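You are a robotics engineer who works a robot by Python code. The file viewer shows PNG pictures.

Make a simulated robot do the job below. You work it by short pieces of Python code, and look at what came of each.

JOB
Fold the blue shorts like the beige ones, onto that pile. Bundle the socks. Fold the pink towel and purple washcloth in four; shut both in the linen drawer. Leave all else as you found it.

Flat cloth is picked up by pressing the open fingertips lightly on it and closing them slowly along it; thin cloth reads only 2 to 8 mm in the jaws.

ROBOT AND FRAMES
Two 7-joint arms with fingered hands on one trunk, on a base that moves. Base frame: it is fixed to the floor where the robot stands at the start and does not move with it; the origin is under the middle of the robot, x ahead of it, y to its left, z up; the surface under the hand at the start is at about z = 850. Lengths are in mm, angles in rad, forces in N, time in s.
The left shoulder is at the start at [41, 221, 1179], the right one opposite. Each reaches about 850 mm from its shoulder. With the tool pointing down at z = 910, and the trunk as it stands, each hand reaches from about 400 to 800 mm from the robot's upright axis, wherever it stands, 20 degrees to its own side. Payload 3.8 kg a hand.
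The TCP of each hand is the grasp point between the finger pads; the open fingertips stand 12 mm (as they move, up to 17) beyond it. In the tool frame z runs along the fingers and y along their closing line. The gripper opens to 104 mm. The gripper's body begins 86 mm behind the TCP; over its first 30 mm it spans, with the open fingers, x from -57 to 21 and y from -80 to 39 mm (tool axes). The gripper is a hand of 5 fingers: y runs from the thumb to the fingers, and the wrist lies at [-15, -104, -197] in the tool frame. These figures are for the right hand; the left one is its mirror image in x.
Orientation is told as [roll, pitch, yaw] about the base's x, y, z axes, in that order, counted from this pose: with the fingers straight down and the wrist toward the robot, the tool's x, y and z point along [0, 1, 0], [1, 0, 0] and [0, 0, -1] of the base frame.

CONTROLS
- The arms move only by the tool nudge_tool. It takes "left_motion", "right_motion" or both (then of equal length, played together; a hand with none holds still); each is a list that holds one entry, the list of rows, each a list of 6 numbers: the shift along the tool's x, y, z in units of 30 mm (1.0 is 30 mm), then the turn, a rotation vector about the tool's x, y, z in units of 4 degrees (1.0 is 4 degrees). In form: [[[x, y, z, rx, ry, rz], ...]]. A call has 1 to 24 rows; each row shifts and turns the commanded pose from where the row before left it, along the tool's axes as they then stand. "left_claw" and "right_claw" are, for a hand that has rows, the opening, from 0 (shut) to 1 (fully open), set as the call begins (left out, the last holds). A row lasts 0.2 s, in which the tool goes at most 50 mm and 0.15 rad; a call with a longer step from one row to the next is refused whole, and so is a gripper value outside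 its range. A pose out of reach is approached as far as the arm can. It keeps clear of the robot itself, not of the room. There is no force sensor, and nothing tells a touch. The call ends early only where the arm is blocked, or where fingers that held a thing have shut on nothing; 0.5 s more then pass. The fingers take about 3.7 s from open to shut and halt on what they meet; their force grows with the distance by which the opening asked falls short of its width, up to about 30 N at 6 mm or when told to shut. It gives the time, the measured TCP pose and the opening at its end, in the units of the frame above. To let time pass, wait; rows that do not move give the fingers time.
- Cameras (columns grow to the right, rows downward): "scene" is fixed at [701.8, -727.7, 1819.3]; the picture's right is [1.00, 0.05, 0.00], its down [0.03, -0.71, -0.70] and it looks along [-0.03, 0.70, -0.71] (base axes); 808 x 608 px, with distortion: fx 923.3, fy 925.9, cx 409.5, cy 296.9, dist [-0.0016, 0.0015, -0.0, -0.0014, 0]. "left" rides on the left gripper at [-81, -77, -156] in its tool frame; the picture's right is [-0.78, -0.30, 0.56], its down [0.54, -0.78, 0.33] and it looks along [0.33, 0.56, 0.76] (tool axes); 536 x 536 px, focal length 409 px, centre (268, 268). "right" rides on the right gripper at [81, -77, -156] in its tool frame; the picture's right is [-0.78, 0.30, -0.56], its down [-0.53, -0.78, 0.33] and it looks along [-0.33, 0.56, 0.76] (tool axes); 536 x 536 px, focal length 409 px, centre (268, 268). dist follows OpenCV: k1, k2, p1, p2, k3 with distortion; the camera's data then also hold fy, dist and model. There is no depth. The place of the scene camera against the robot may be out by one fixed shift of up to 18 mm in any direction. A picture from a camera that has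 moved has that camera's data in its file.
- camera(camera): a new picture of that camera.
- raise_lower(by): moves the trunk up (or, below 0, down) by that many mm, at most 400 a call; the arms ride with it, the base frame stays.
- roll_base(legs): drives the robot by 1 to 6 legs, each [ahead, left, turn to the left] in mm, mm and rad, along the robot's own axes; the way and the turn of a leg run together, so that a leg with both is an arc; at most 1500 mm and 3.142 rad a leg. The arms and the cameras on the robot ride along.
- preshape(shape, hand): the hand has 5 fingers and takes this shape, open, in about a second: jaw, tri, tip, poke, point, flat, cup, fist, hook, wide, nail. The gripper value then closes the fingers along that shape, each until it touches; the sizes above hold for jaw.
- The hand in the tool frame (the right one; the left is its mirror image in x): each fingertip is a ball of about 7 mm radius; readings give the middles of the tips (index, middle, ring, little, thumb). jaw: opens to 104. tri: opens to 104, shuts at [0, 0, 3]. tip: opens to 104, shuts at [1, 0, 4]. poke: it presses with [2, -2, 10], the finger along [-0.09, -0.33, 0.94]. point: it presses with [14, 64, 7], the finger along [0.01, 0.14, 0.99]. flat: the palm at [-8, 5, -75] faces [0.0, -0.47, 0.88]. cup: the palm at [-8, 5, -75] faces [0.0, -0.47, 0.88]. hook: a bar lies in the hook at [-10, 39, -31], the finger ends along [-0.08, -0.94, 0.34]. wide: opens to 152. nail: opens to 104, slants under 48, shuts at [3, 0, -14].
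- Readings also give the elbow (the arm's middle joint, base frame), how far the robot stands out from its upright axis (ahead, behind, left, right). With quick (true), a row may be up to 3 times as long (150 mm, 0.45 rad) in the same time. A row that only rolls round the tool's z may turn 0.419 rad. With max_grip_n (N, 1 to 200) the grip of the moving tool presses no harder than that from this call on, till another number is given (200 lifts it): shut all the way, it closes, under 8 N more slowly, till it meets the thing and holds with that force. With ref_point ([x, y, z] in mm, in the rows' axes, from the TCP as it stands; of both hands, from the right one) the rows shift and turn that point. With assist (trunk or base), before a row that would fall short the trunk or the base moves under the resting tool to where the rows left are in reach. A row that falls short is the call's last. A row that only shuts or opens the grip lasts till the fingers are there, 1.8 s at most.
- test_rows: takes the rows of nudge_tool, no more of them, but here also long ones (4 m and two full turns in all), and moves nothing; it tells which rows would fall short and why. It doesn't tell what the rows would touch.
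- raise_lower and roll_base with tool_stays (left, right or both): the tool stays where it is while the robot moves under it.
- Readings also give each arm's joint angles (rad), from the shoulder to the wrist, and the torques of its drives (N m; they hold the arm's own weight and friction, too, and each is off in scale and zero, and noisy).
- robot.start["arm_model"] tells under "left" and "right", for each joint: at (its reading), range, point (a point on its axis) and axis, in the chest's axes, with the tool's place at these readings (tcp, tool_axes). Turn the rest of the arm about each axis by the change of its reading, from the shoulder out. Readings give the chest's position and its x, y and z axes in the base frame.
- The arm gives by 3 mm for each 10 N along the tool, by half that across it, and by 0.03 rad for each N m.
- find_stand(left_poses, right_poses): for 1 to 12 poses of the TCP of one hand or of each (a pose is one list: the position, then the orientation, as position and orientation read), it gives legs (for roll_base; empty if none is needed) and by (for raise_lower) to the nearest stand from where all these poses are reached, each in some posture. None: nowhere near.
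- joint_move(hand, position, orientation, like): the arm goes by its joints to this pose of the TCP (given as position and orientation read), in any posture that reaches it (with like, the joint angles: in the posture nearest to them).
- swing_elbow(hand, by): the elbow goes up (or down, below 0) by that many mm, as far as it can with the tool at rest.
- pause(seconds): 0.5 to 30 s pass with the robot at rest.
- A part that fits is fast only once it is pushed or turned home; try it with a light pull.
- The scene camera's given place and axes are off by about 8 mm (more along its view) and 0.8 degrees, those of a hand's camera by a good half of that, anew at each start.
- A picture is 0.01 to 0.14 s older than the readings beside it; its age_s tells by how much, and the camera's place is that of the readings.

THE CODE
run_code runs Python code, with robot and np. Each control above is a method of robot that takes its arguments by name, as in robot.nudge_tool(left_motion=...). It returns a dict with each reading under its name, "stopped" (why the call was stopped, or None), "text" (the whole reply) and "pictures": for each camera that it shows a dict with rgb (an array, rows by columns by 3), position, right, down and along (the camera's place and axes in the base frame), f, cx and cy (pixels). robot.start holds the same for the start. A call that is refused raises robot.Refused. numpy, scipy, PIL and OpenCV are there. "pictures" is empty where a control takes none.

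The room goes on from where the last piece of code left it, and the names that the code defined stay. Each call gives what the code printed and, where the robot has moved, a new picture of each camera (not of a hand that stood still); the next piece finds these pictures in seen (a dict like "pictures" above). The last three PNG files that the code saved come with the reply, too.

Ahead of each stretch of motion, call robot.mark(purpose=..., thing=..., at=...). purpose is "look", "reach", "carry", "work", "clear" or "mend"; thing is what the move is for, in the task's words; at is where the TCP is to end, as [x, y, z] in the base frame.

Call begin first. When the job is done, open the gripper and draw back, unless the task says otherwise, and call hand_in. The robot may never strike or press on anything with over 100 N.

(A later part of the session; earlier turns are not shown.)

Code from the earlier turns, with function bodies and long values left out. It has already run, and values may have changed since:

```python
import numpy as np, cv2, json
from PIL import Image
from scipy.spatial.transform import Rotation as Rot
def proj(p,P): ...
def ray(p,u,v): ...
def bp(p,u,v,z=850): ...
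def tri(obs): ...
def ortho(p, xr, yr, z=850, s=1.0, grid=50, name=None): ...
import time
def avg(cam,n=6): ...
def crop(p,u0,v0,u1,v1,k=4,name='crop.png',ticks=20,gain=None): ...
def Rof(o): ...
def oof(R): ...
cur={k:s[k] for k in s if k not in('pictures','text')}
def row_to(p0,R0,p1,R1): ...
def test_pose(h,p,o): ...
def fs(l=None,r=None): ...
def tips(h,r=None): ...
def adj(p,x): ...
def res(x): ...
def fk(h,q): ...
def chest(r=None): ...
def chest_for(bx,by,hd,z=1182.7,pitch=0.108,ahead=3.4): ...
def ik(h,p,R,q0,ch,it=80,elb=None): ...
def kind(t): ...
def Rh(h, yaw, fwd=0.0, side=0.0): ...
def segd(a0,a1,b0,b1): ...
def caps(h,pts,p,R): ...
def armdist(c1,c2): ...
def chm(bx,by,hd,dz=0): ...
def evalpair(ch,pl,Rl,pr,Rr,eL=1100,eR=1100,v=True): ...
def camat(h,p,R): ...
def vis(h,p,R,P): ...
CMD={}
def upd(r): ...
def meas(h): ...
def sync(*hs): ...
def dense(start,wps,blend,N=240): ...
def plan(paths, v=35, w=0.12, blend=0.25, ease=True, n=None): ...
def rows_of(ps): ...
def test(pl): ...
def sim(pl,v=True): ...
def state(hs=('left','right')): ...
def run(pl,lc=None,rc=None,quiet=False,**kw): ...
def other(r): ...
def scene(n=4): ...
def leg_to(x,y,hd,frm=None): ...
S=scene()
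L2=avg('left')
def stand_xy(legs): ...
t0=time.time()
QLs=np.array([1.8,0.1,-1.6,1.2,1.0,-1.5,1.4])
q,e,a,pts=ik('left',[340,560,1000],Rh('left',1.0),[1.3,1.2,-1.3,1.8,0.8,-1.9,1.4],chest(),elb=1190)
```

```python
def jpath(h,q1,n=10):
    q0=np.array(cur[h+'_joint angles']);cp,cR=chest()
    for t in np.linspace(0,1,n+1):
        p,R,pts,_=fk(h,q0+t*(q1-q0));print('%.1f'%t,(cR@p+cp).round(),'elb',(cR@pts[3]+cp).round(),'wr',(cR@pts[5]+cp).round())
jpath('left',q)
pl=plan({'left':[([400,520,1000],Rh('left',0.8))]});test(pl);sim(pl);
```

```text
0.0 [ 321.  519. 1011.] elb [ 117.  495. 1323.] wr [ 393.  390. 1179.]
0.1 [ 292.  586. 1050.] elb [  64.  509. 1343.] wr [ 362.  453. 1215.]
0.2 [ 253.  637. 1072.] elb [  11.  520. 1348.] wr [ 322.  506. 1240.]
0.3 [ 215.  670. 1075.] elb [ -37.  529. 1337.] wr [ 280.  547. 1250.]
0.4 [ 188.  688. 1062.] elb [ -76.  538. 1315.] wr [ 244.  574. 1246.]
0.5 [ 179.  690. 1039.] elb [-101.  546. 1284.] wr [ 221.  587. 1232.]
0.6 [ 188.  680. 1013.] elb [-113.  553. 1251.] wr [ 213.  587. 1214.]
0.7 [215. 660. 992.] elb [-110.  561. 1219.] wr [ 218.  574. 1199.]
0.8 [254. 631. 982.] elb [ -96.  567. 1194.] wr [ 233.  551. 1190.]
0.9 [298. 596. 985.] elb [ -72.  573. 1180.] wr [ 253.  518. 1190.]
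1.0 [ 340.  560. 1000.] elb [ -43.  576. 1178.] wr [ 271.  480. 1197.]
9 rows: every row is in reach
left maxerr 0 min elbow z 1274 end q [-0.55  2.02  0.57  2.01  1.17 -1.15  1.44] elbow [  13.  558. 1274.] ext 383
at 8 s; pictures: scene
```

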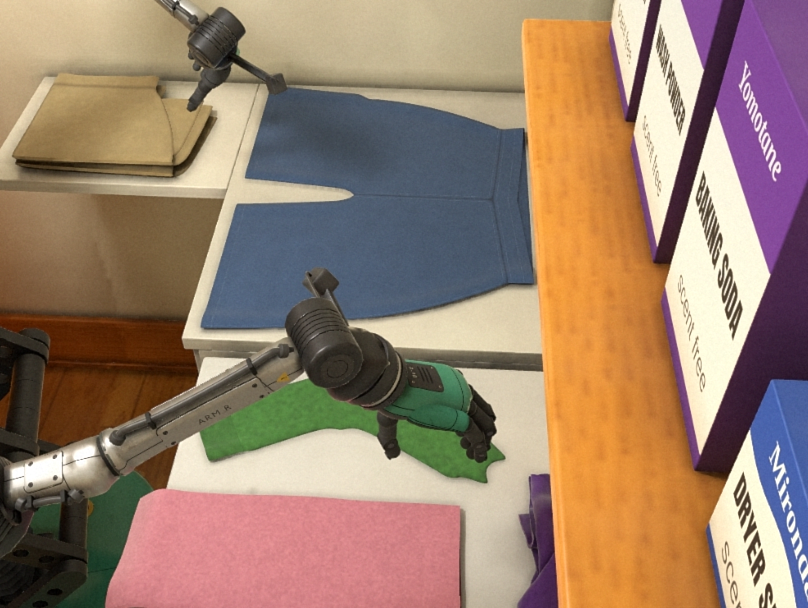

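```python
tp=[410,490,1000];Rt=Rh('left',1.0)
q,e,a,pts=ik('left',tp,Rt,q,chest(),elb=1190);print(q.round(2),e,pts[3]);jpath('left',q,5)
robot.mark(purpose='reach',thing='blue shorts, left edge',at=[400,725,865])
other(robot.joint_move(hand='left',position=tp,orientation=[float(v) for v in oof(Rt)],like=[float(v) for v in q]))
```

```text
[ 1.77  1.16 -1.62  1.99  0.97 -1.59  1.57] 8.198945599215145e-07 [  51.062  566.243 1189.899]
0.0 [ 321.  519. 1011.] elb [ 117.  495. 1323.] wr [ 393.  390. 1179.]
0.2 [ 238.  650. 1064.] elb [  -3.  529. 1336.] wr [ 312.  532. 1239.]
0.4 [ 180.  688. 1025.] elb [ -83.  552. 1279.] wr [ 237.  601. 1222.]
0.6 [218. 651. 960.] elb [ -88.  569. 1201.] wr [ 239.  591. 1175.]
0.8 [319. 571. 949.] elb [ -28.  576. 1160.] wr [ 296.  516. 1164.]
1.0 [ 410.  490. 1000.] elb [  51.  566. 1190.] wr [ 341.  410. 1197.]
left [410.5 489.8 999.9] d [0. 0. 0.] ang 0.000 gap 62.5 q [ 1.7   1.15 -1.53  1.99  0.95 -1.62  1.56] elb [  52.  566. 1182.]
right [ 704.6 -150.1 1039.1] d [0. 0. 0.] ang 0.000 gap 62.8 q [ 1.47  0.99 -1.08  1.29  1.28 -1.2   0.15] elb [ 317. -324. 1155.]
t 12.6 base [-9.0, 57.1, 0.249] chest [-7.9, 59.0, 1182.1] trunk [-254.0, 203.0]
at 13 s; pictures: scene, left
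```

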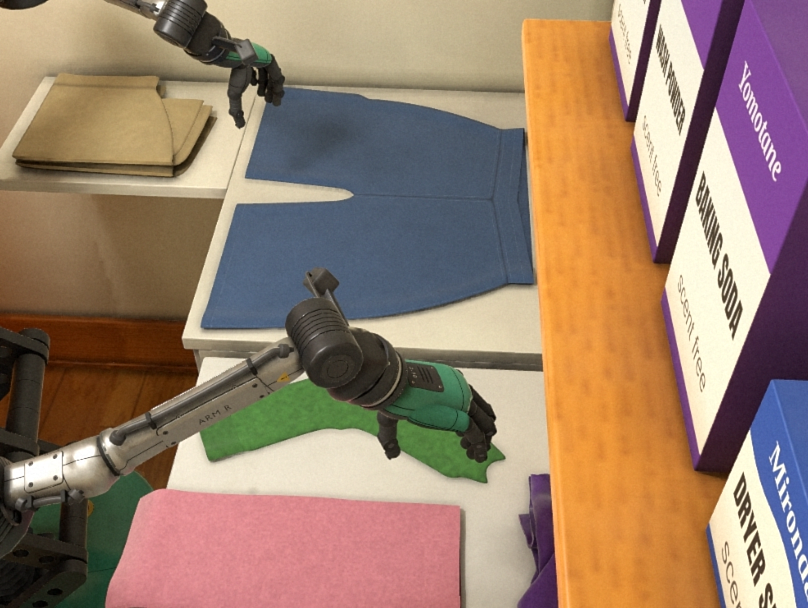

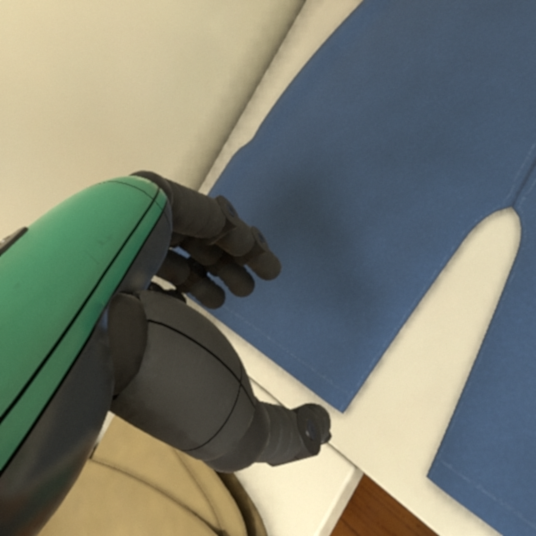

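```python
other(robot.raise_lower(by=-200,tool_stays='both'))
print(cur['chest axes'],cur['stands out'])
cp,cR=chest();bx,by,hd=cur['robot x, y, heading']
Rz=Rot.from_euler('z',hd).as_matrix()
CH200=(Rz.T@(cp-[bx,by,0]),Rz.T@cR);print(CH200)
def chm2(bx,by,hd,C=None):
    C=C or CH200;Rz=Rot.from_euler('z',hd).as_matrix();return np.array([bx,by,0])+Rz@C[0],Rz@C[1]
for (bx,by,hd) in ((55,50,1.0),(55,50,1.1),(55,50,1.2),(40,40,1.1)):
    print('pick',bx,by,hd); evalpair(chm2(bx,by,hd),[400,725,865],Rh('left',1.45),[812,622,865],Rh('right',1.4,0,0.45),eL=1060,eR=1030)
```

```text
left [ 409.4  489.7 1000.7] d [0. 0. 0.] ang 0.000 gap 62.5 q [ 2.67  1.13 -1.55  1.95  1.4  -2.01  1.38] elb [ 105.  576. 1039.]
right [ 703.8 -150.3 1040.7] d [0. 0. 0.] ang 0.000 gap 62.8 q [ 2.18  0.92 -0.89  1.24  1.27 -1.76  0.12] elb [ 401. -290. 1000.]
t 16.2 base [-9.1, 57.0, 0.249] chest [74.8, 80.2, 959.4] trunk [-54.0, 403.0]
[[0.8853, 0.228, -0.4052], [-0.2494, 0.9684, 0.0], [0.3924, 0.1011, 0.9142]] [710.0, 340.0, 540.0, 510.0]
(array([ 87.03 ,   1.809, 959.4  ]), array([[ 0.914, -0.003,  0.405],
       [ 0.003,  1.   ,  0.001],
       [-0.405, -0.   ,  0.914]]))
pick 55 50 1.0
  L err 0 0.00 ext 573 [ 2.44  0.15 -2.02  0.99  1.53 -1.3   1.27] [  63.  510. 1060.] 
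  R err 40 0.00 ext 622 [ 2.12  0.16 -1.52  0.06  1.48 -0.94 -0.64] [478. 271. 983.] gap 151
pick 55 50 1.1
  L err 0 0.00 ext 598 [ 2.45 -0.1  -2.17  0.76  1.76 -1.22  1.16] [  80.  473. 1058.] 
  R err 18 0.00 ext 622 [ 2.14  0.29 -1.54  0.06  1.5  -0.96 -0.67] [484. 291. 990.] gap 151
pick 55 50 1.2
  L err 21 0.03 ext 623 [ 2.25 -0.37 -1.86  0.24  1.51 -1.31  0.92] [ 107.  435. 1004.] 
  R err 0 0.00 ext 620 [ 2.27  0.56 -2.02  0.37  1.84 -0.92 -0.54] [ 520.  276. 1003.] gap 151
pick 40 40 1.1
  L err 0 0.00 ext 616 [ 2.4  -0.25 -2.36  0.49  1.99 -1.2   1.02] [  98.  443. 1036.] 
  R err 38 0.00 ext 622 [ 2.12  0.29 -1.52  0.06  1.49 -0.94 -0.68] [471. 280. 984.] gap 151
at 16 s; pictures: scene
```

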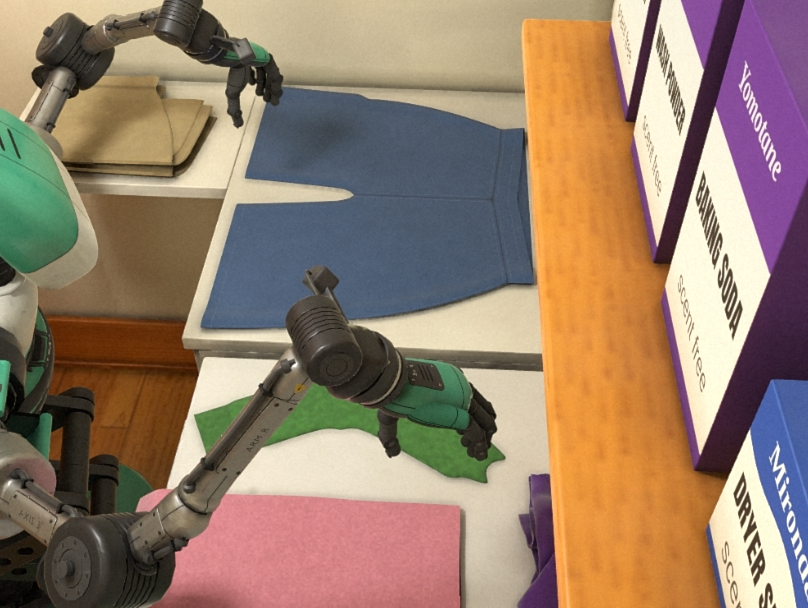

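```python
mid=(24,46,0.70)
l1=leg_to(*mid);l2=leg_to(57,48,1.15,frm=mid);print(l1,l2)
other(robot.roll_base(legs=[leg_to(57,46,1.15)],tool_stays='left'))
print(cur['stands out'])
```

```text
[24.625495289837993, -25.120271707083592, 0.45099999999999996] [21.639908184356003, -25.364286101521458, 0.44999999999999996]
left [402.5 496.6 999.3] d [0. 0. 0.] ang 0.000 gap 62.5 q [ 2.54 -0.   -1.43  1.3   1.47 -1.6   1.17] elb [  24.  464. 1099.]
right [ 655.8  488.3 1038.8] d [0. 0. 0.] ang 0.000 gap 62.8 q [ 2.19  0.92 -0.89  1.24  1.27 -1.76  0.12] elb [582. 163. 999.]
t 24.2 base [55.7, 49.4, 1.173] chest [90.2, 129.1, 958.5] trunk [-54.0, 402.0]
[710.0, 390.0, 310.0, 510.0]
at 24 s; pictures: scene, right, left
```

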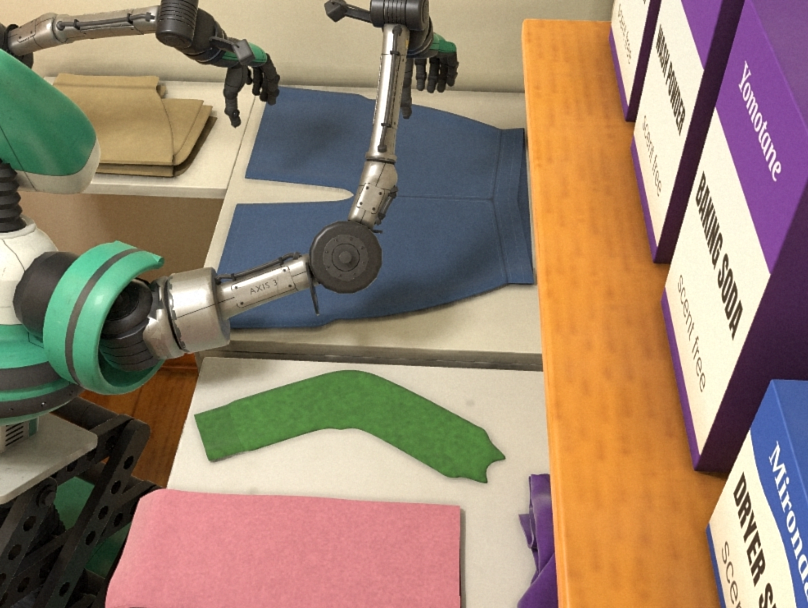

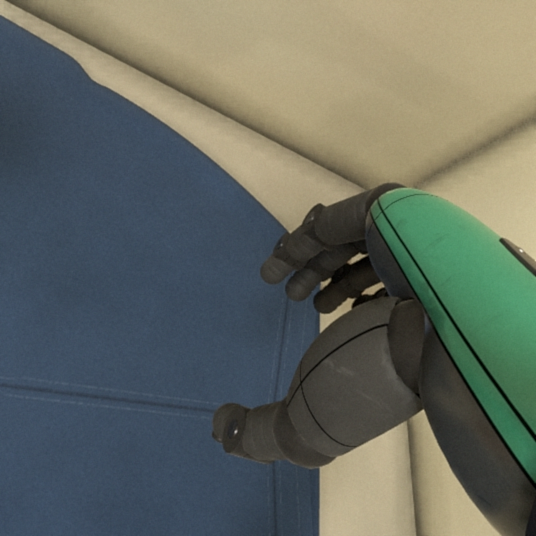

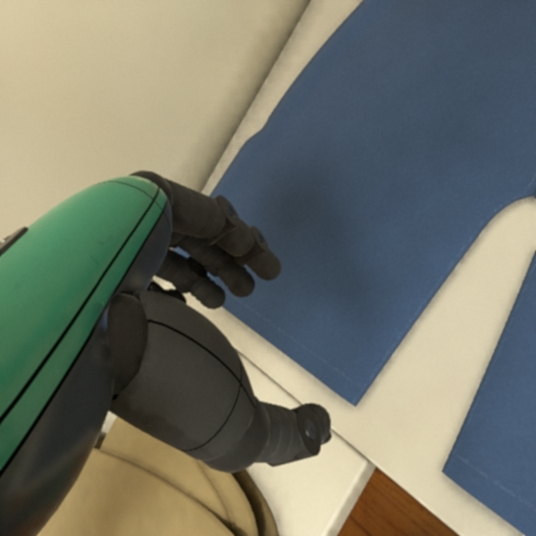

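```python
L3=avg('left');R3=avg('right')
print(bp(L3,355.5,404.5,856),bp(L3,443,470,856),'expect (372,498) (371,432)')
ortho(L3,(250,800),(380,850),855,2,name='o_left.png');ortho(R3,(500,1050),(350,850),857,2,name='o_right.png')
ch=chest();qr=np.array(cur['right_joint angles']);ql=np.array(cur['left_joint angles'])
for yaw in (1.2,1.35,1.5,1.65):
    print('R',yaw,[ (sd,round(np.linalg.norm(np.array([808,620,862])+Rh('right',yaw,0.05,sd)@np.array([-15,-104,-197])-(ch[0]+ch[1]@np.array([39.7,-221.2,0.2]))))) for sd in (0.2,0.3,0.4,0.5,0.6)])
for yaw in (1.1,1.2,1.3,1.4,1.5):
    for sd in (0,-0.1):
        q,e,a,pts=ik('left',[398,722,862],Rh('left',yaw,0,sd),ql,ch,elb=1050);print('L',yaw,sd,round(e),q.round(2),pts[3].round(),round(np.linalg.norm(pts[5]-pts[1])))
```

```text
[379.1 502.6 856. ] [379.1 433.6 856. ] expect (372,498) (371,432)
R 1.2 [(0.2, 634), (0.3, 626), (0.4, 619), (0.5, 612), (0.6, 606)]
R 1.35 [(0.2, 639), (0.3, 628), (0.4, 618), (0.5, 608), (0.6, 599)]
R 1.5 [(0.2, 646), (0.3, 633), (0.4, 620), (0.5, 607), (0.6, 595)]
R 1.65 [(0.2, 656), (0.3, 641), (0.4, 625), (0.5, 610), (0.6, 596)]
L 1.1 0 0 [ 2.41 -0.06 -2.04  0.79  1.76 -1.06  0.8 ] [  48.  480. 1049.] 595
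L 1.1 -0.1 0 [ 2.41  0.01 -2.    0.87  1.77 -1.    0.84] [  29.  490. 1050.] 588
L 1.2 0 0 [ 2.42 -0.1  -2.06  0.76  1.75 -1.11  0.9 ] [  56.  474. 1049.] 598
L 1.2 -0.1 0 [ 2.41 -0.01 -2.    0.86  1.72 -1.05  0.96] [  35.  487. 1050.] 588
L 1.3 0 0 [ 2.42 -0.15 -2.1   0.71  1.76 -1.15  0.99] [  67.  467. 1048.] 602
L 1.3 -0.1 0 [ 2.41 -0.04 -2.01  0.84  1.69 -1.1   1.07] [  43.  483. 1050.] 591
L 1.4 0 0 [ 2.42 -0.21 -2.16  0.64  1.8  -1.19  1.05] [  81.  457. 1045.] 607
L 1.4 -0.1 0 [ 2.41 -0.08 -2.03  0.8   1.68 -1.14  1.16] [  52.  477. 1049.] 594
L 1.5 0 0 [ 2.41 -0.28 -2.24  0.54  1.87 -1.24  1.1 ] [  96.  447. 1038.] 613
L 1.5 -0.1 0 [ 2.42 -0.13 -2.07  0.75  1.7  -1.19  1.25] [  64.  469. 1048.] 599
at 24 s; pictures: o_left.png, o_right.png
```

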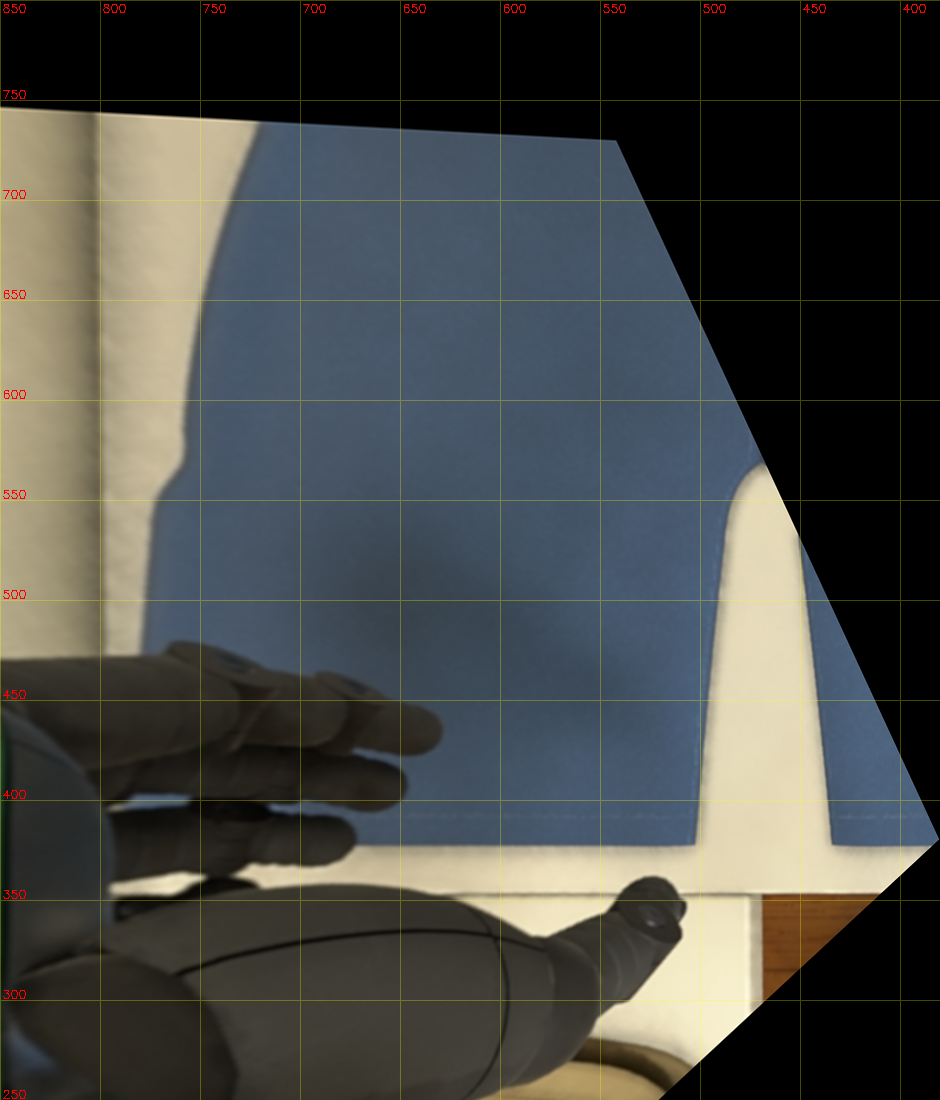

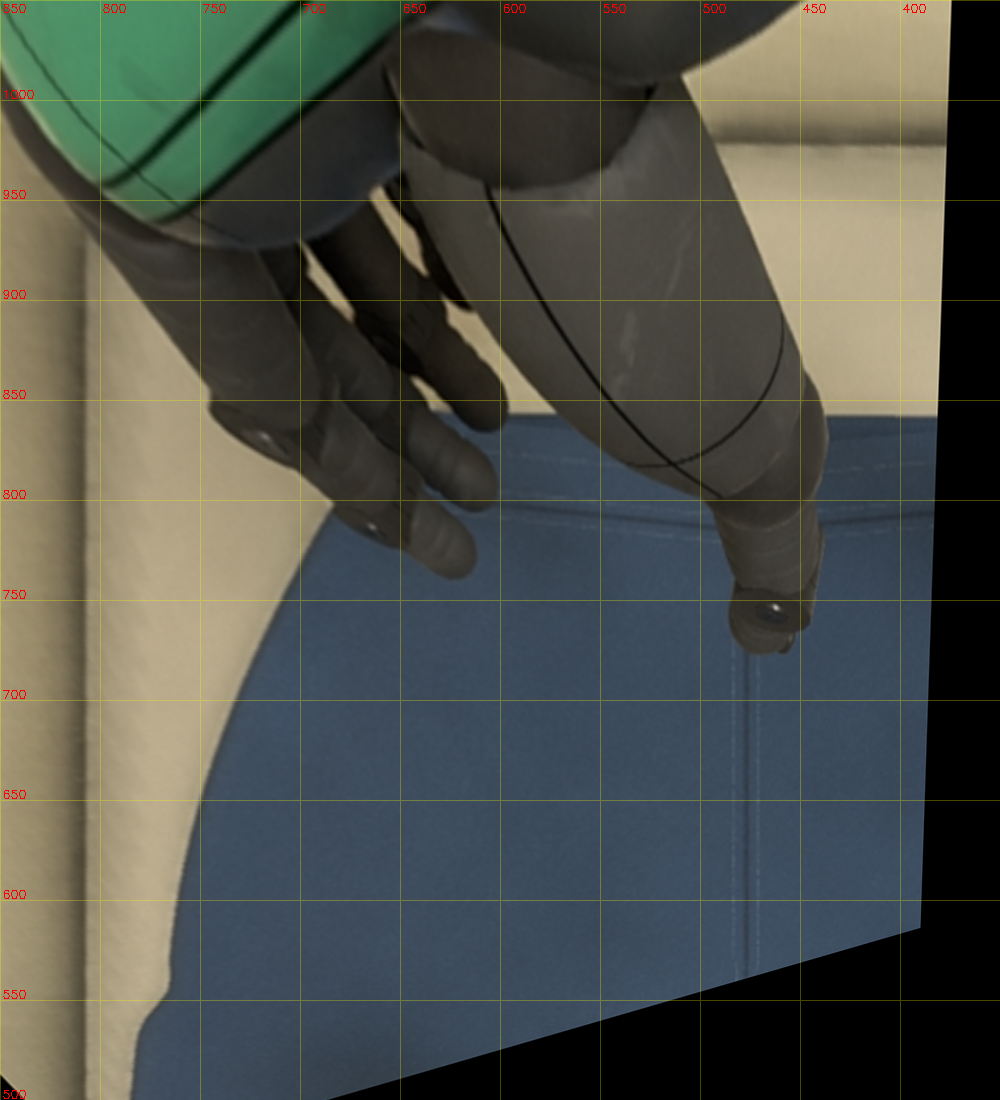

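```python
RL=Rh('left',1.35,0.0,-0.04);RR=Rh('right',1.5,0.05,0.55)
robot.mark(purpose='reach',thing='blue shorts, left hem corner and waistband',at=[404,724,864])
pl=plan({'left':[([404,715,930],RL),([404,724,885],RL)],'right':[([800,622,935],RR),([806,630,887],RR)]},v=30)
sim(pl)
if test(pl): run(pl)
print(cur['left_joint torques'],cur['right_joint torques'])
```

```text
left maxerr 0 min elbow z 1019 end q [ 2.27 -0.15 -1.63  0.6   1.31 -1.33  0.97] elbow [  75.  473. 1019.] ext 610
right maxerr 0 min elbow z 969 end q [ 2.04  0.6  -1.08  0.58  0.99 -1.03 -0.56] elbow [539. 255. 969.] ext 611
arm gap 80
11 rows: every row is in reach
left [404.3 723.8 884.9] d [ 0.3 -0.2 -0.1] ang 0.004 gap 62.5 q [ 2.26 -0.14 -1.6   0.6   1.28 -1.34  0.97] elb [  74.  474. 1016.]
right [805.4 629.6 887.9] d [-0.6 -0.4  0.9] ang 0.005 gap 62.8 q [ 2.03  0.59 -1.03  0.58  0.95 -1.04 -0.57] elb [538. 256. 967.]
t 27.0 base [55.7, 49.4, 1.173] chest [90.0, 129.2, 957.1] trunk [-54.0, 402.0]
[18.74, 1.24, 4.83, -1.38, -0.54, 0.53, 0.07] [17.61, 0.61, 3.36, 4.07, -0.17, 0.94, 0.03]
at 27 s; pictures: scene, right, left
```

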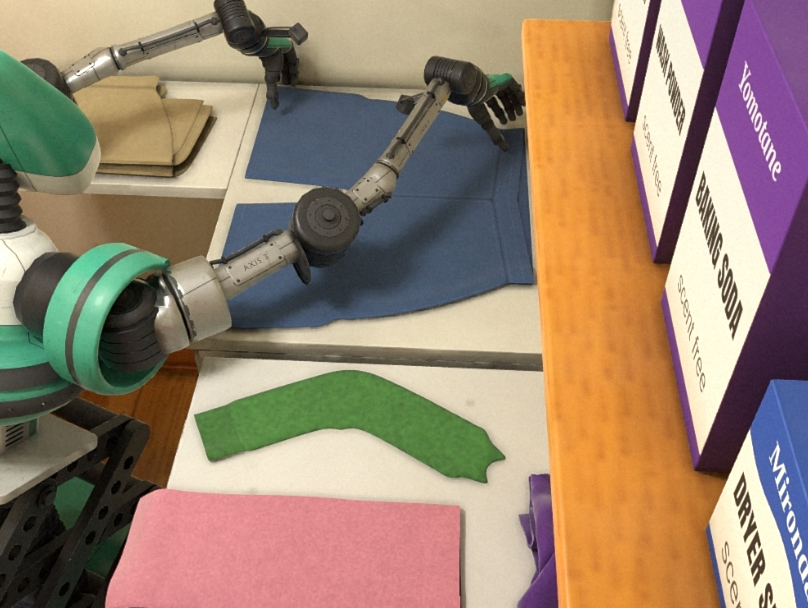

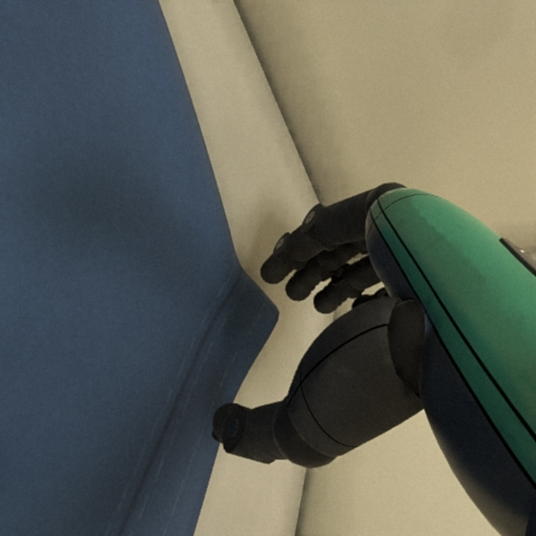

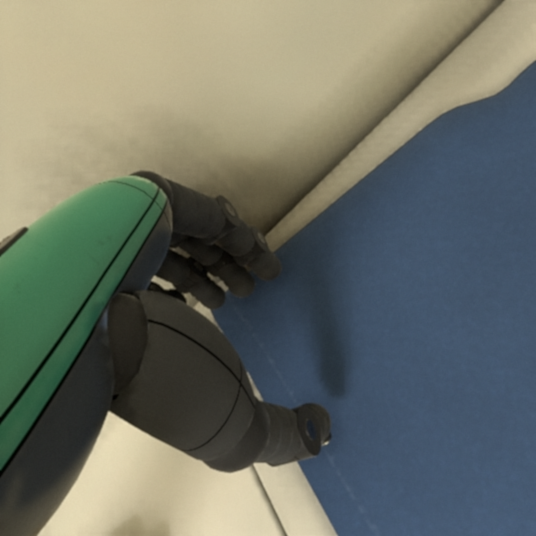

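```python
def jac(h):
    cp,cR=chest();t,Rt,pts,axs=fk(h,cur[h+'_joint angles'])
    return cR@np.cross(axs,t-pts).T/1000
def tq(h,n=4):
    out=[]
    for i in range(n):
        r=robot.camera(camera=h)
        if h+'_joint torques' not in r: return np.array(cur[h+'_joint torques'])
        out.append(r[h+'_joint torques'])
    return np.mean(out,0)
r=robot.camera(camera='left');print(r.keys());print(r['text'][:600])
def show(p,pts,name,box=None,k=3,gain=0.7,col=(255,255,0)):
    q=dict(p);u0,v0,u1,v1=box or (0,0,p['rgb'].shape[1],p['rgb'].shape[0])
    o=crop(q,u0,v0,u1,v1,k,name,gain=gain)
    for P in pts:
        uv,_=proj(p,P);cv2.circle(o,(int((uv[0]-u0+.5)*k),int((uv[1]-v0+.5)*k)),4,col,1)
    Image.fromarray(o).save(name)
L4=avg('left');R4=avg('right');S=scene()
def landing(h,z=857):
    T=tips(h);D=T.copy();D[:,2]=z;return np.vstack([T,D])
show(L4,landing('left'),'c1.png',(150,150,450,536));show(R4,landing('right'),'c2.png',(130,180,430,536))
show(S,np.vstack([tips('left'),tips('right')]),'c3.png',(240,50,560,170),5)
print(bp(R4,279,314,860),bp(R4,241,267,860))
```

```text
dict_keys(['stopped', 'text', 'taken', 'pictures'])
taken
[862.9 677.8 860. ] [806.5 675.7 860. ]
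at 27 s; pictures: c1.png, c2.png, c3.png
```

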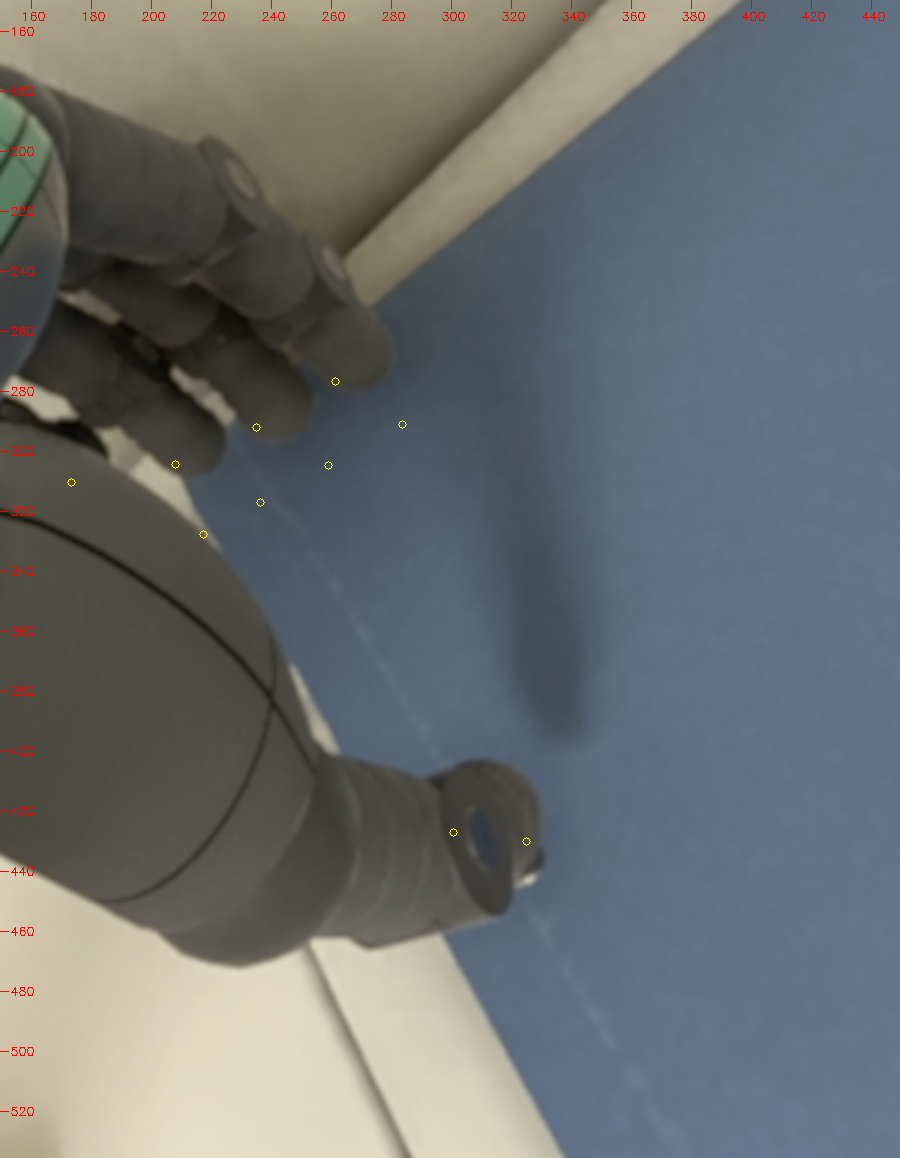

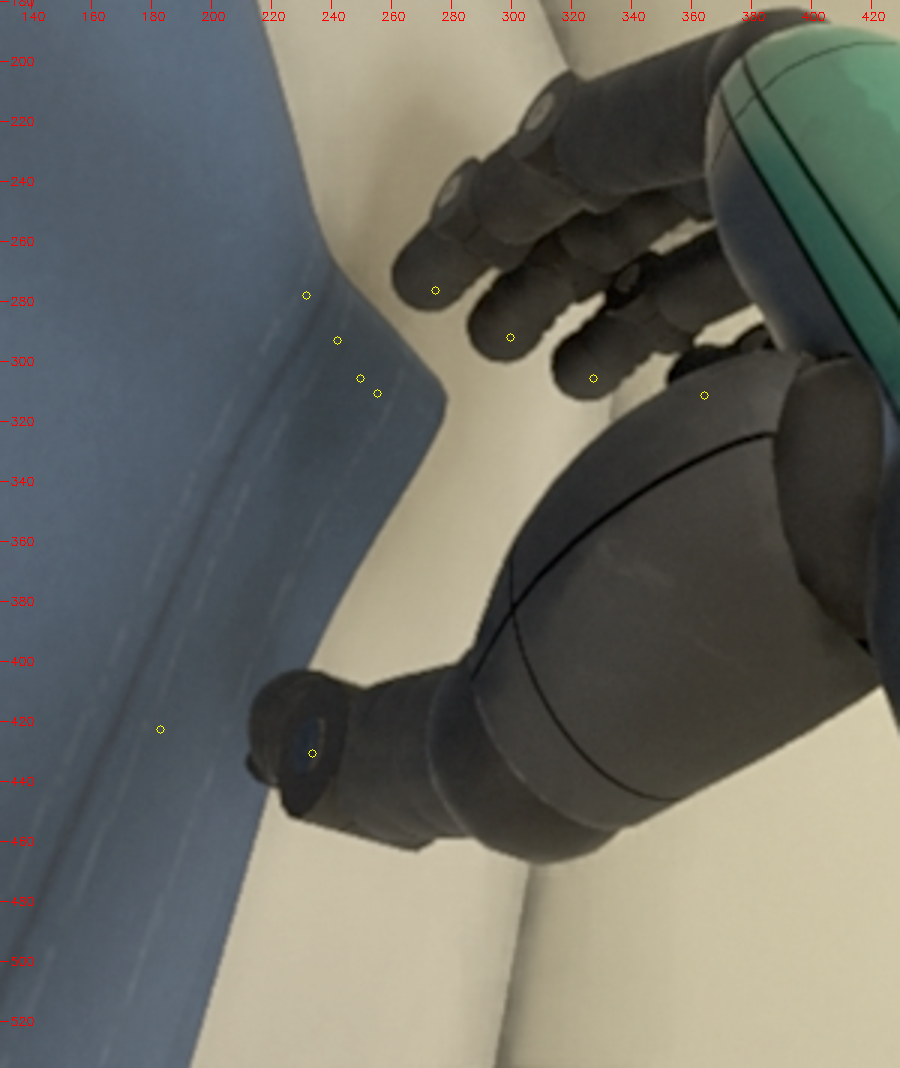

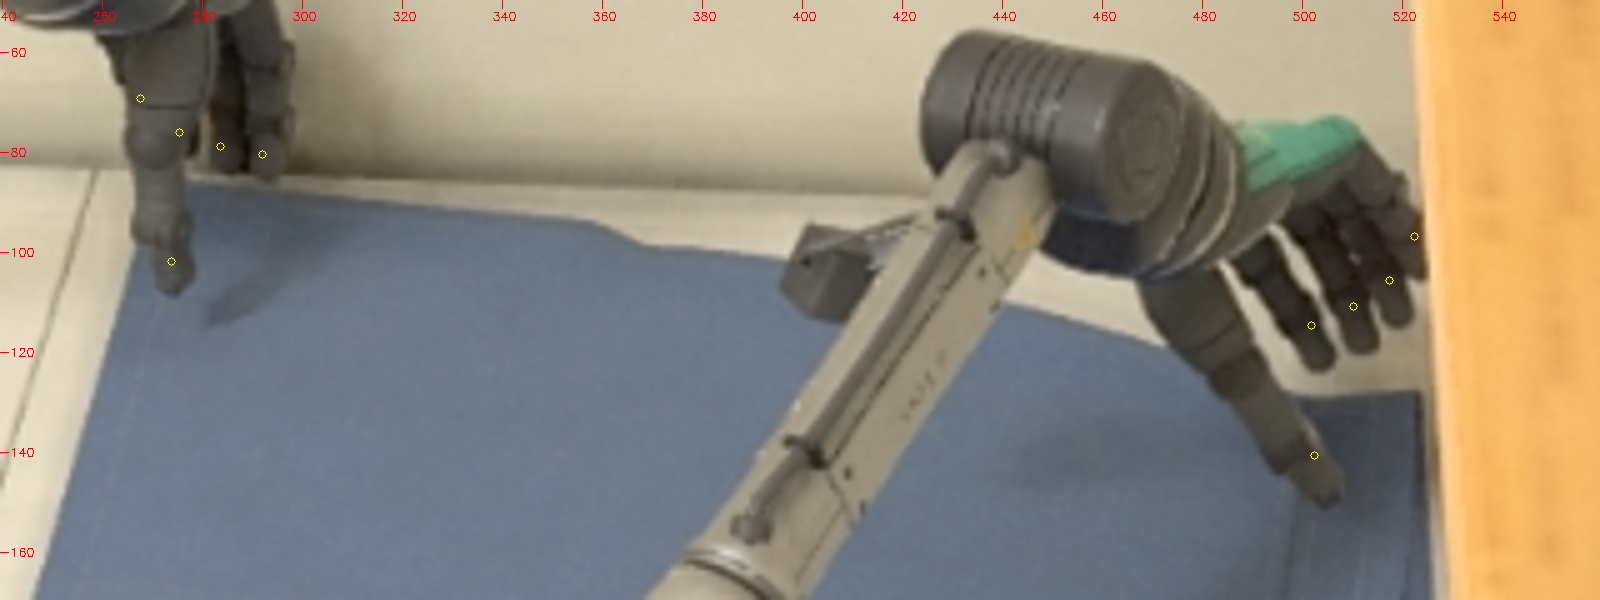

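```python
def fixcam(p,h):
    du,dv={'left':(5.5,-10),'right':(-1.5,-5.7)}[h]
    q=dict(p);q['position']=p['position']-(p['right']*du+p['down']*dv)*0.525*0.65
    q['cx']=p['cx']+0.35*du;q['cy']=p['cy']+0.35*dv;return q
def hand(h,n=4): return fixcam(avg(h,n),h)
def force(h,t0):
    J=jac(h);d=np.array(cur[h+'_joint torques'])-t0
    A=J.T[:6];return -np.linalg.solve(A.T@A+0.002*np.eye(3),A.T@d[:6])
def tq(h): return np.array(cur[h+'_joint torques'])
def shift(d,n=None,v=20,**kw):
    return run(plan({h:[(CMD[h][0]+np.array(x,float),CMD[h][1])] for h,x in d.items()},v=v,n=n),**kw)
T0={h:tq(h) for h in('left','right')}
run(plan({'left':[([408,727,872],RL)],'right':[([810,629,876],RR)]},n=2))
for h in T0: print(h,force(h,T0[h]).round(1),tq(h),np.array(cur[h+'_fingertips'])[[0,1,4]].tolist())
T0={h:tq(h) for h in('left','right')}
shift({'left':[0,0,-5],'right':[0,0,-5]},n=1)
for h in T0: print(h,force(h,T0[h]).round(1),tq(h),np.array(cur[h+'_fingertips'])[[0,1,4]].tolist())
```

```text
left [407.5 726.2 872. ] d [-0.5 -0.8  0. ] ang 0.004 gap 62.5 q [ 2.24 -0.16 -1.6   0.58  1.27 -1.32  0.97] elb [  78.  472. 1010.]
right [809.3 629.  876.8] d [-0.7  0.   0.8] ang 0.004 gap 62.8 q [ 2.01  0.6  -1.03  0.58  0.96 -1.03 -0.57] elb [540. 255. 961.]
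t 28.0 base [55.7, 49.4, 1.173] chest [89.9, 129.4, 957.1] trunk [-54.0, 402.0]
left [ 0.6 -0.4 -0.1] [18.86  2.    4.62 -1.17 -0.58  0.6   0.06] [[-5.9, 37.2, 4.5], [11.3, 38.1, 3.9], [0.2, -38.8, 3.1]]
right [-0.  -0.1 -0.3] [17.94  0.29  3.57  3.6  -0.21  0.91 -0.01] [[5.6, 37.9, 4.3], [-11.0, 38.3, 3.8], [-0.4, -39.6, 3.5]]
left [407.7 726.8 867.3] d [-0.3 -0.2  0.3] ang 0.004 gap 62.5 q [ 2.23 -0.16 -1.6   0.59  1.26 -1.31  0.98] elb [  77.  474. 1007.]
right [809.5 628.6 872. ] d [-0.5 -0.4  1. ] ang 0.002 gap 62.8 q [ 2.    0.61 -1.03  0.6   0.95 -1.02 -0.56] elb [542. 253. 958.]
t 28.8 base [55.7, 49.4, 1.173] chest [89.9, 129.4, 957.0] trunk [-54.0, 402.0]
left [-0.7  0.4 -0.7] [19.34  1.04  4.74 -1.71 -0.51  0.54 -0.01] [[-5.9, 37.2, 4.5], [11.3, 38.1, 3.9], [0.2, -38.8, 3.1]]
right [0.2 0.4 0.5] [17.41  0.64  3.37  4.01 -0.32  0.82  0.01] [[5.6, 37.9, 4.3], [-11.0, 38.3, 3.8], [-0.4, -39.6, 3.5]]
at 29 s; pictures: scene, right, left
```

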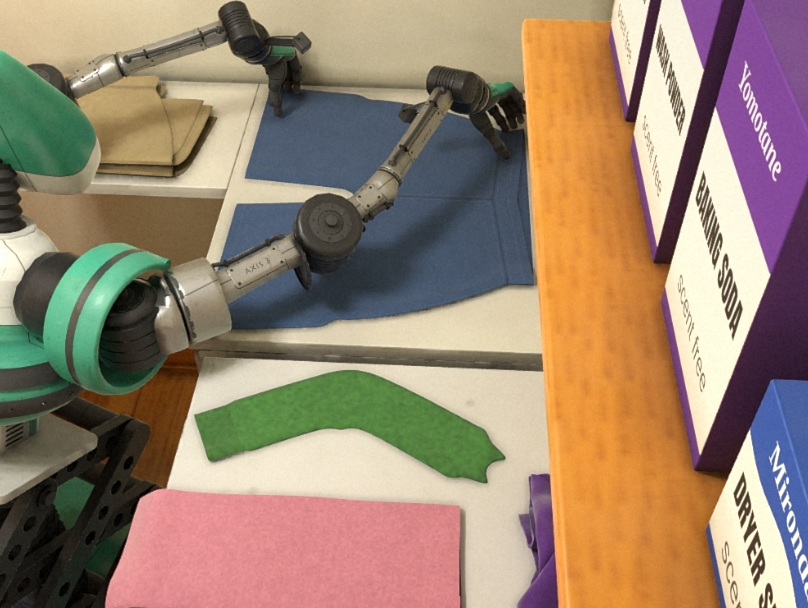

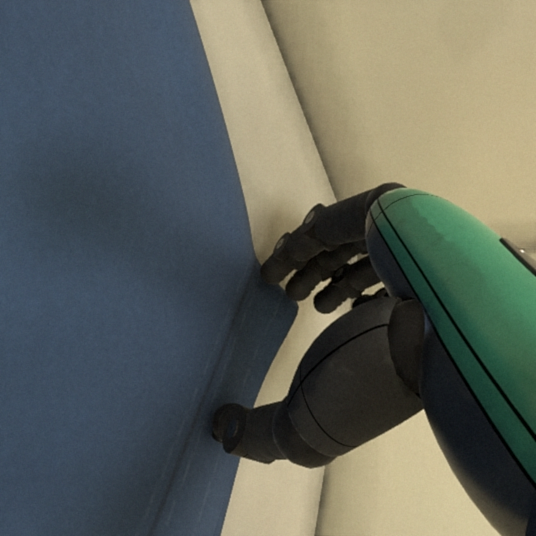

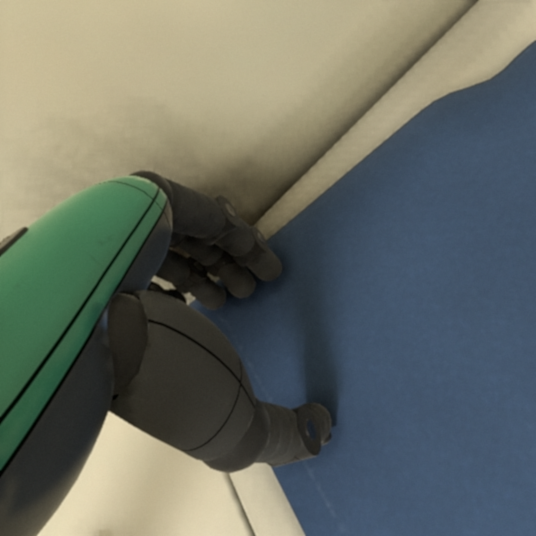

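```python
def press(hs,T0,fmin=2.5,step=3,zmin=852,first=None):
    act=list(hs);i=0
    while act:
        st=first if (i==0 and first) else step;i+=1
        if not shift({h:[0,0,-st] for h in act},n=1,quiet=True): return False
        for h in list(act):
            f=force(h,T0[h]);dz=meas(h)[0][2]-CMD[h][0][2]
            print(h,'z %.1f'%CMD[h][0][2],'F',f.round(1),'dz %.1f'%dz,np.array(cur[h+'_fingertips'])[[0,1,4],2])
            zm=zmin[h] if isinstance(zmin,dict) else zmin
            if f[2]>fmin or CMD[h][0][2]-step<zm: act.remove(h)
    return True
press(['left','right'],T0,first=4)
state()
```

```text
left z 863.0 F [ 0.6  0.4 -0.3] dz 0.5 [4.5 3.9 3.1]
right z 867.0 F [-0.6 -1.   2.9] dz 1.7 [4.3 3.8 3.5]
left z 860.0 F [0.4 0.6 0.3] dz 0.8 [4.5 3.9 3.1]
left z 857.0 F [0.1 0.6 4.9] dz 3.3 [4.5 3.9 3.1]
left [407.8 726.5 860.3] d [-0.2 -0.5  3.3] ang 0.005 gap 62.5 q [ 2.22 -0.15 -1.61  0.61  1.25 -1.3   0.99] elb [  75.  476. 1004.]
right [809.  628.8 868.7] d [-1.  -0.2  1.7] ang 0.004 gap 61.7 q [ 1.99  0.61 -1.03  0.6   0.95 -1.02 -0.56] elb [541. 253. 956.]
t 30.4 base [55.7, 49.4, 1.173] chest [89.6, 128.8, 957.2] trunk [-54.0, 402.0]
at 30 s; pictures: scene, right, left
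```

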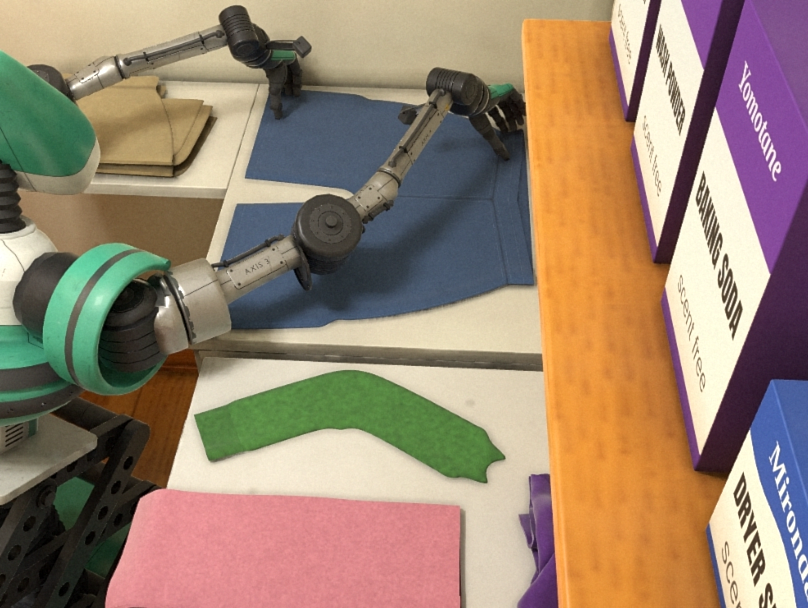

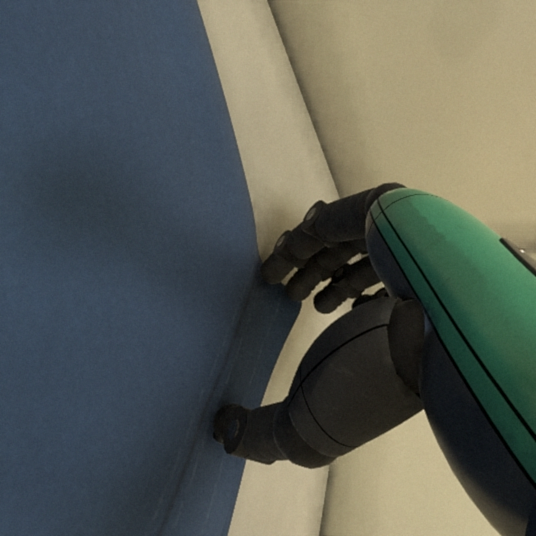

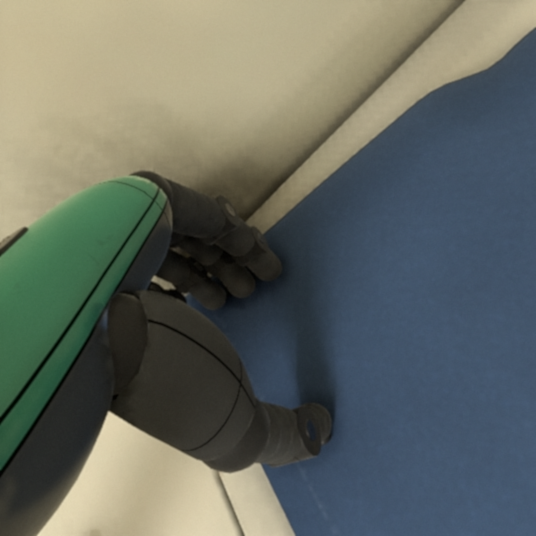

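```python
def pinch(hs,anchor=1.0,end=8,extra=3,dz=0,**kw):
    pl={};g=max(cur[h+'_finger_gap'] for h in hs);n=int(np.ceil((g-end)/5.6))
    for h in hs:
        p,R=CMD[h];a=anchor[h] if isinstance(anchor,dict) else anchor
        d=R[:,1].copy();d[2]=0;d=-a*d/np.linalg.norm(d)*(cur[h+'_finger_gap']-end)/2
        nh=int(np.ceil((cur[h+'_finger_gap']-end)/5.6))
        pl[h]=[(p+(d+[0,0,dz])*min(i/nh,1),R) for i in range(n+extra+1)]
    return run(pl,lc=0 if 'left' in hs else None,rc=0 if 'right' in hs else None,**kw)
robot.mark(purpose='reach',thing='blue shorts, left hem corner and waistband',at=[402,700,860])
pinch(['left','right'])
for h in T0: print(h,force(h,T0[h]).round(1),cur[h+'_fingertips'])
```

```text
left [402.2 700.2 861.7] d [ 0.2 -0.2  4.7] ang 0.008 gap 0.0 q [ 2.26 -0.04 -1.66  0.86  1.28 -1.33  1.14] elb [  49.  490. 1017.]
right [805.8 602.1 870.2] d [-2.3 -0.1  3.2] ang 0.001 gap 0.0 q [ 1.94  0.77 -1.07  0.86  0.99 -1.06 -0.46] elb [566. 214. 946.]
t 33.5 base [55.7, 49.4, 1.173] chest [89.0, 128.0, 958.7] trunk [-54.0, 402.0]
left [-0.1  1.3  6.1] [[-5.6, 9.7, 5.5], [10.6, 3.7, 4.9], [27.1, 0.7, 0.9], [43.6, 2.7, -12.2], [0.5, -13.3, 3.6]]
right [-3.4  0.7  4.2] [[5.6, 6.2, 5.7], [-9.9, 5.5, 4.6], [-28.4, -0.1, 1.0], [-43.3, 1.7, -11.6], [-0.8, -11.7, 4.2]]
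at 33 s; pictures: scene, right, left
```

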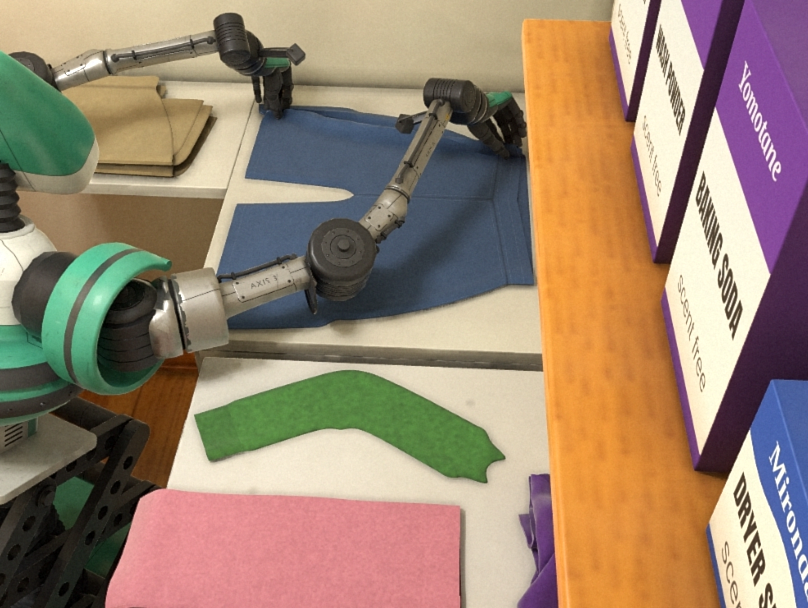

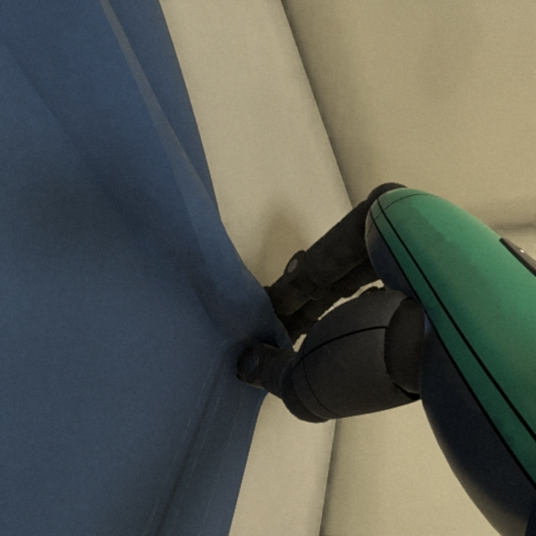

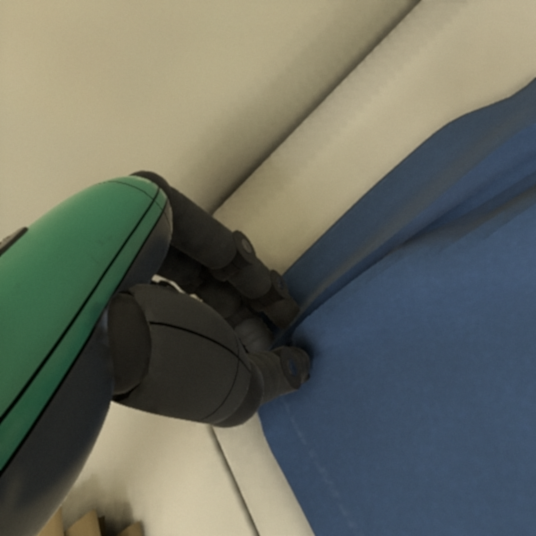

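```python
robot.mark(purpose='work',thing='blue shorts: fold the left half over the right',at=[402,225,880])
RL2=Rh('left',1.4,0.3,0.0);RR2=Rh('right',1.5,0.2,0.4)
pl=plan({'left':[([402,692,900],Rh('left',1.35,0.08,-0.03)),([402,640,990],RL2)],'right':[([808,597,895],RR),([808,560,960],RR2)]},v=18)
sim(pl)
if test(pl): run(pl)
for h in T0: print(h,cur[h+'_fingertips'])
```

```text
left maxerr 0 min elbow z 1015 end q [ 2.53 -0.05 -1.66  1.11  1.18 -1.51  1.36] elbow [  37.  462. 1089.] ext 558
right maxerr 0 min elbow z 946 end q [ 2.03  0.88 -0.94  0.92  1.15 -1.17 -0.5 ] elbow [580. 179. 969.] ext 582
arm gap 160
10 rows: every row is in reach
left [401.8 640.6 989.9] d [-0.2  0.6 -0.1] ang 0.005 gap 0.0 q [ 2.48 -0.04 -1.6   1.13  1.1  -1.55  1.36] elb [  37.  469. 1080.]
right [807.3 559.7 960.5] d [-0.7 -0.3  0.5] ang 0.002 gap 0.0 q [ 2.02  0.89 -0.92  0.93  1.14 -1.18 -0.49] elb [581. 179. 968.]
t 36.1 base [55.7, 49.4, 1.173] chest [89.7, 128.5, 959.5] trunk [-54.0, 402.0]
left [[-7.7, 8.7, 4.7], [5.4, 5.9, 4.8], [27.1, 0.7, 0.9], [43.6, 2.7, -12.2], [-4.7, -7.6, 3.2]]
right [[6.1, 4.9, 5.6], [-10.8, 5.8, 5.9], [-28.4, -0.1, 1.0], [-43.3, 1.7, -11.6], [-1.5, -10.6, 3.0]]
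at 36 s; pictures: scene, right, left
```

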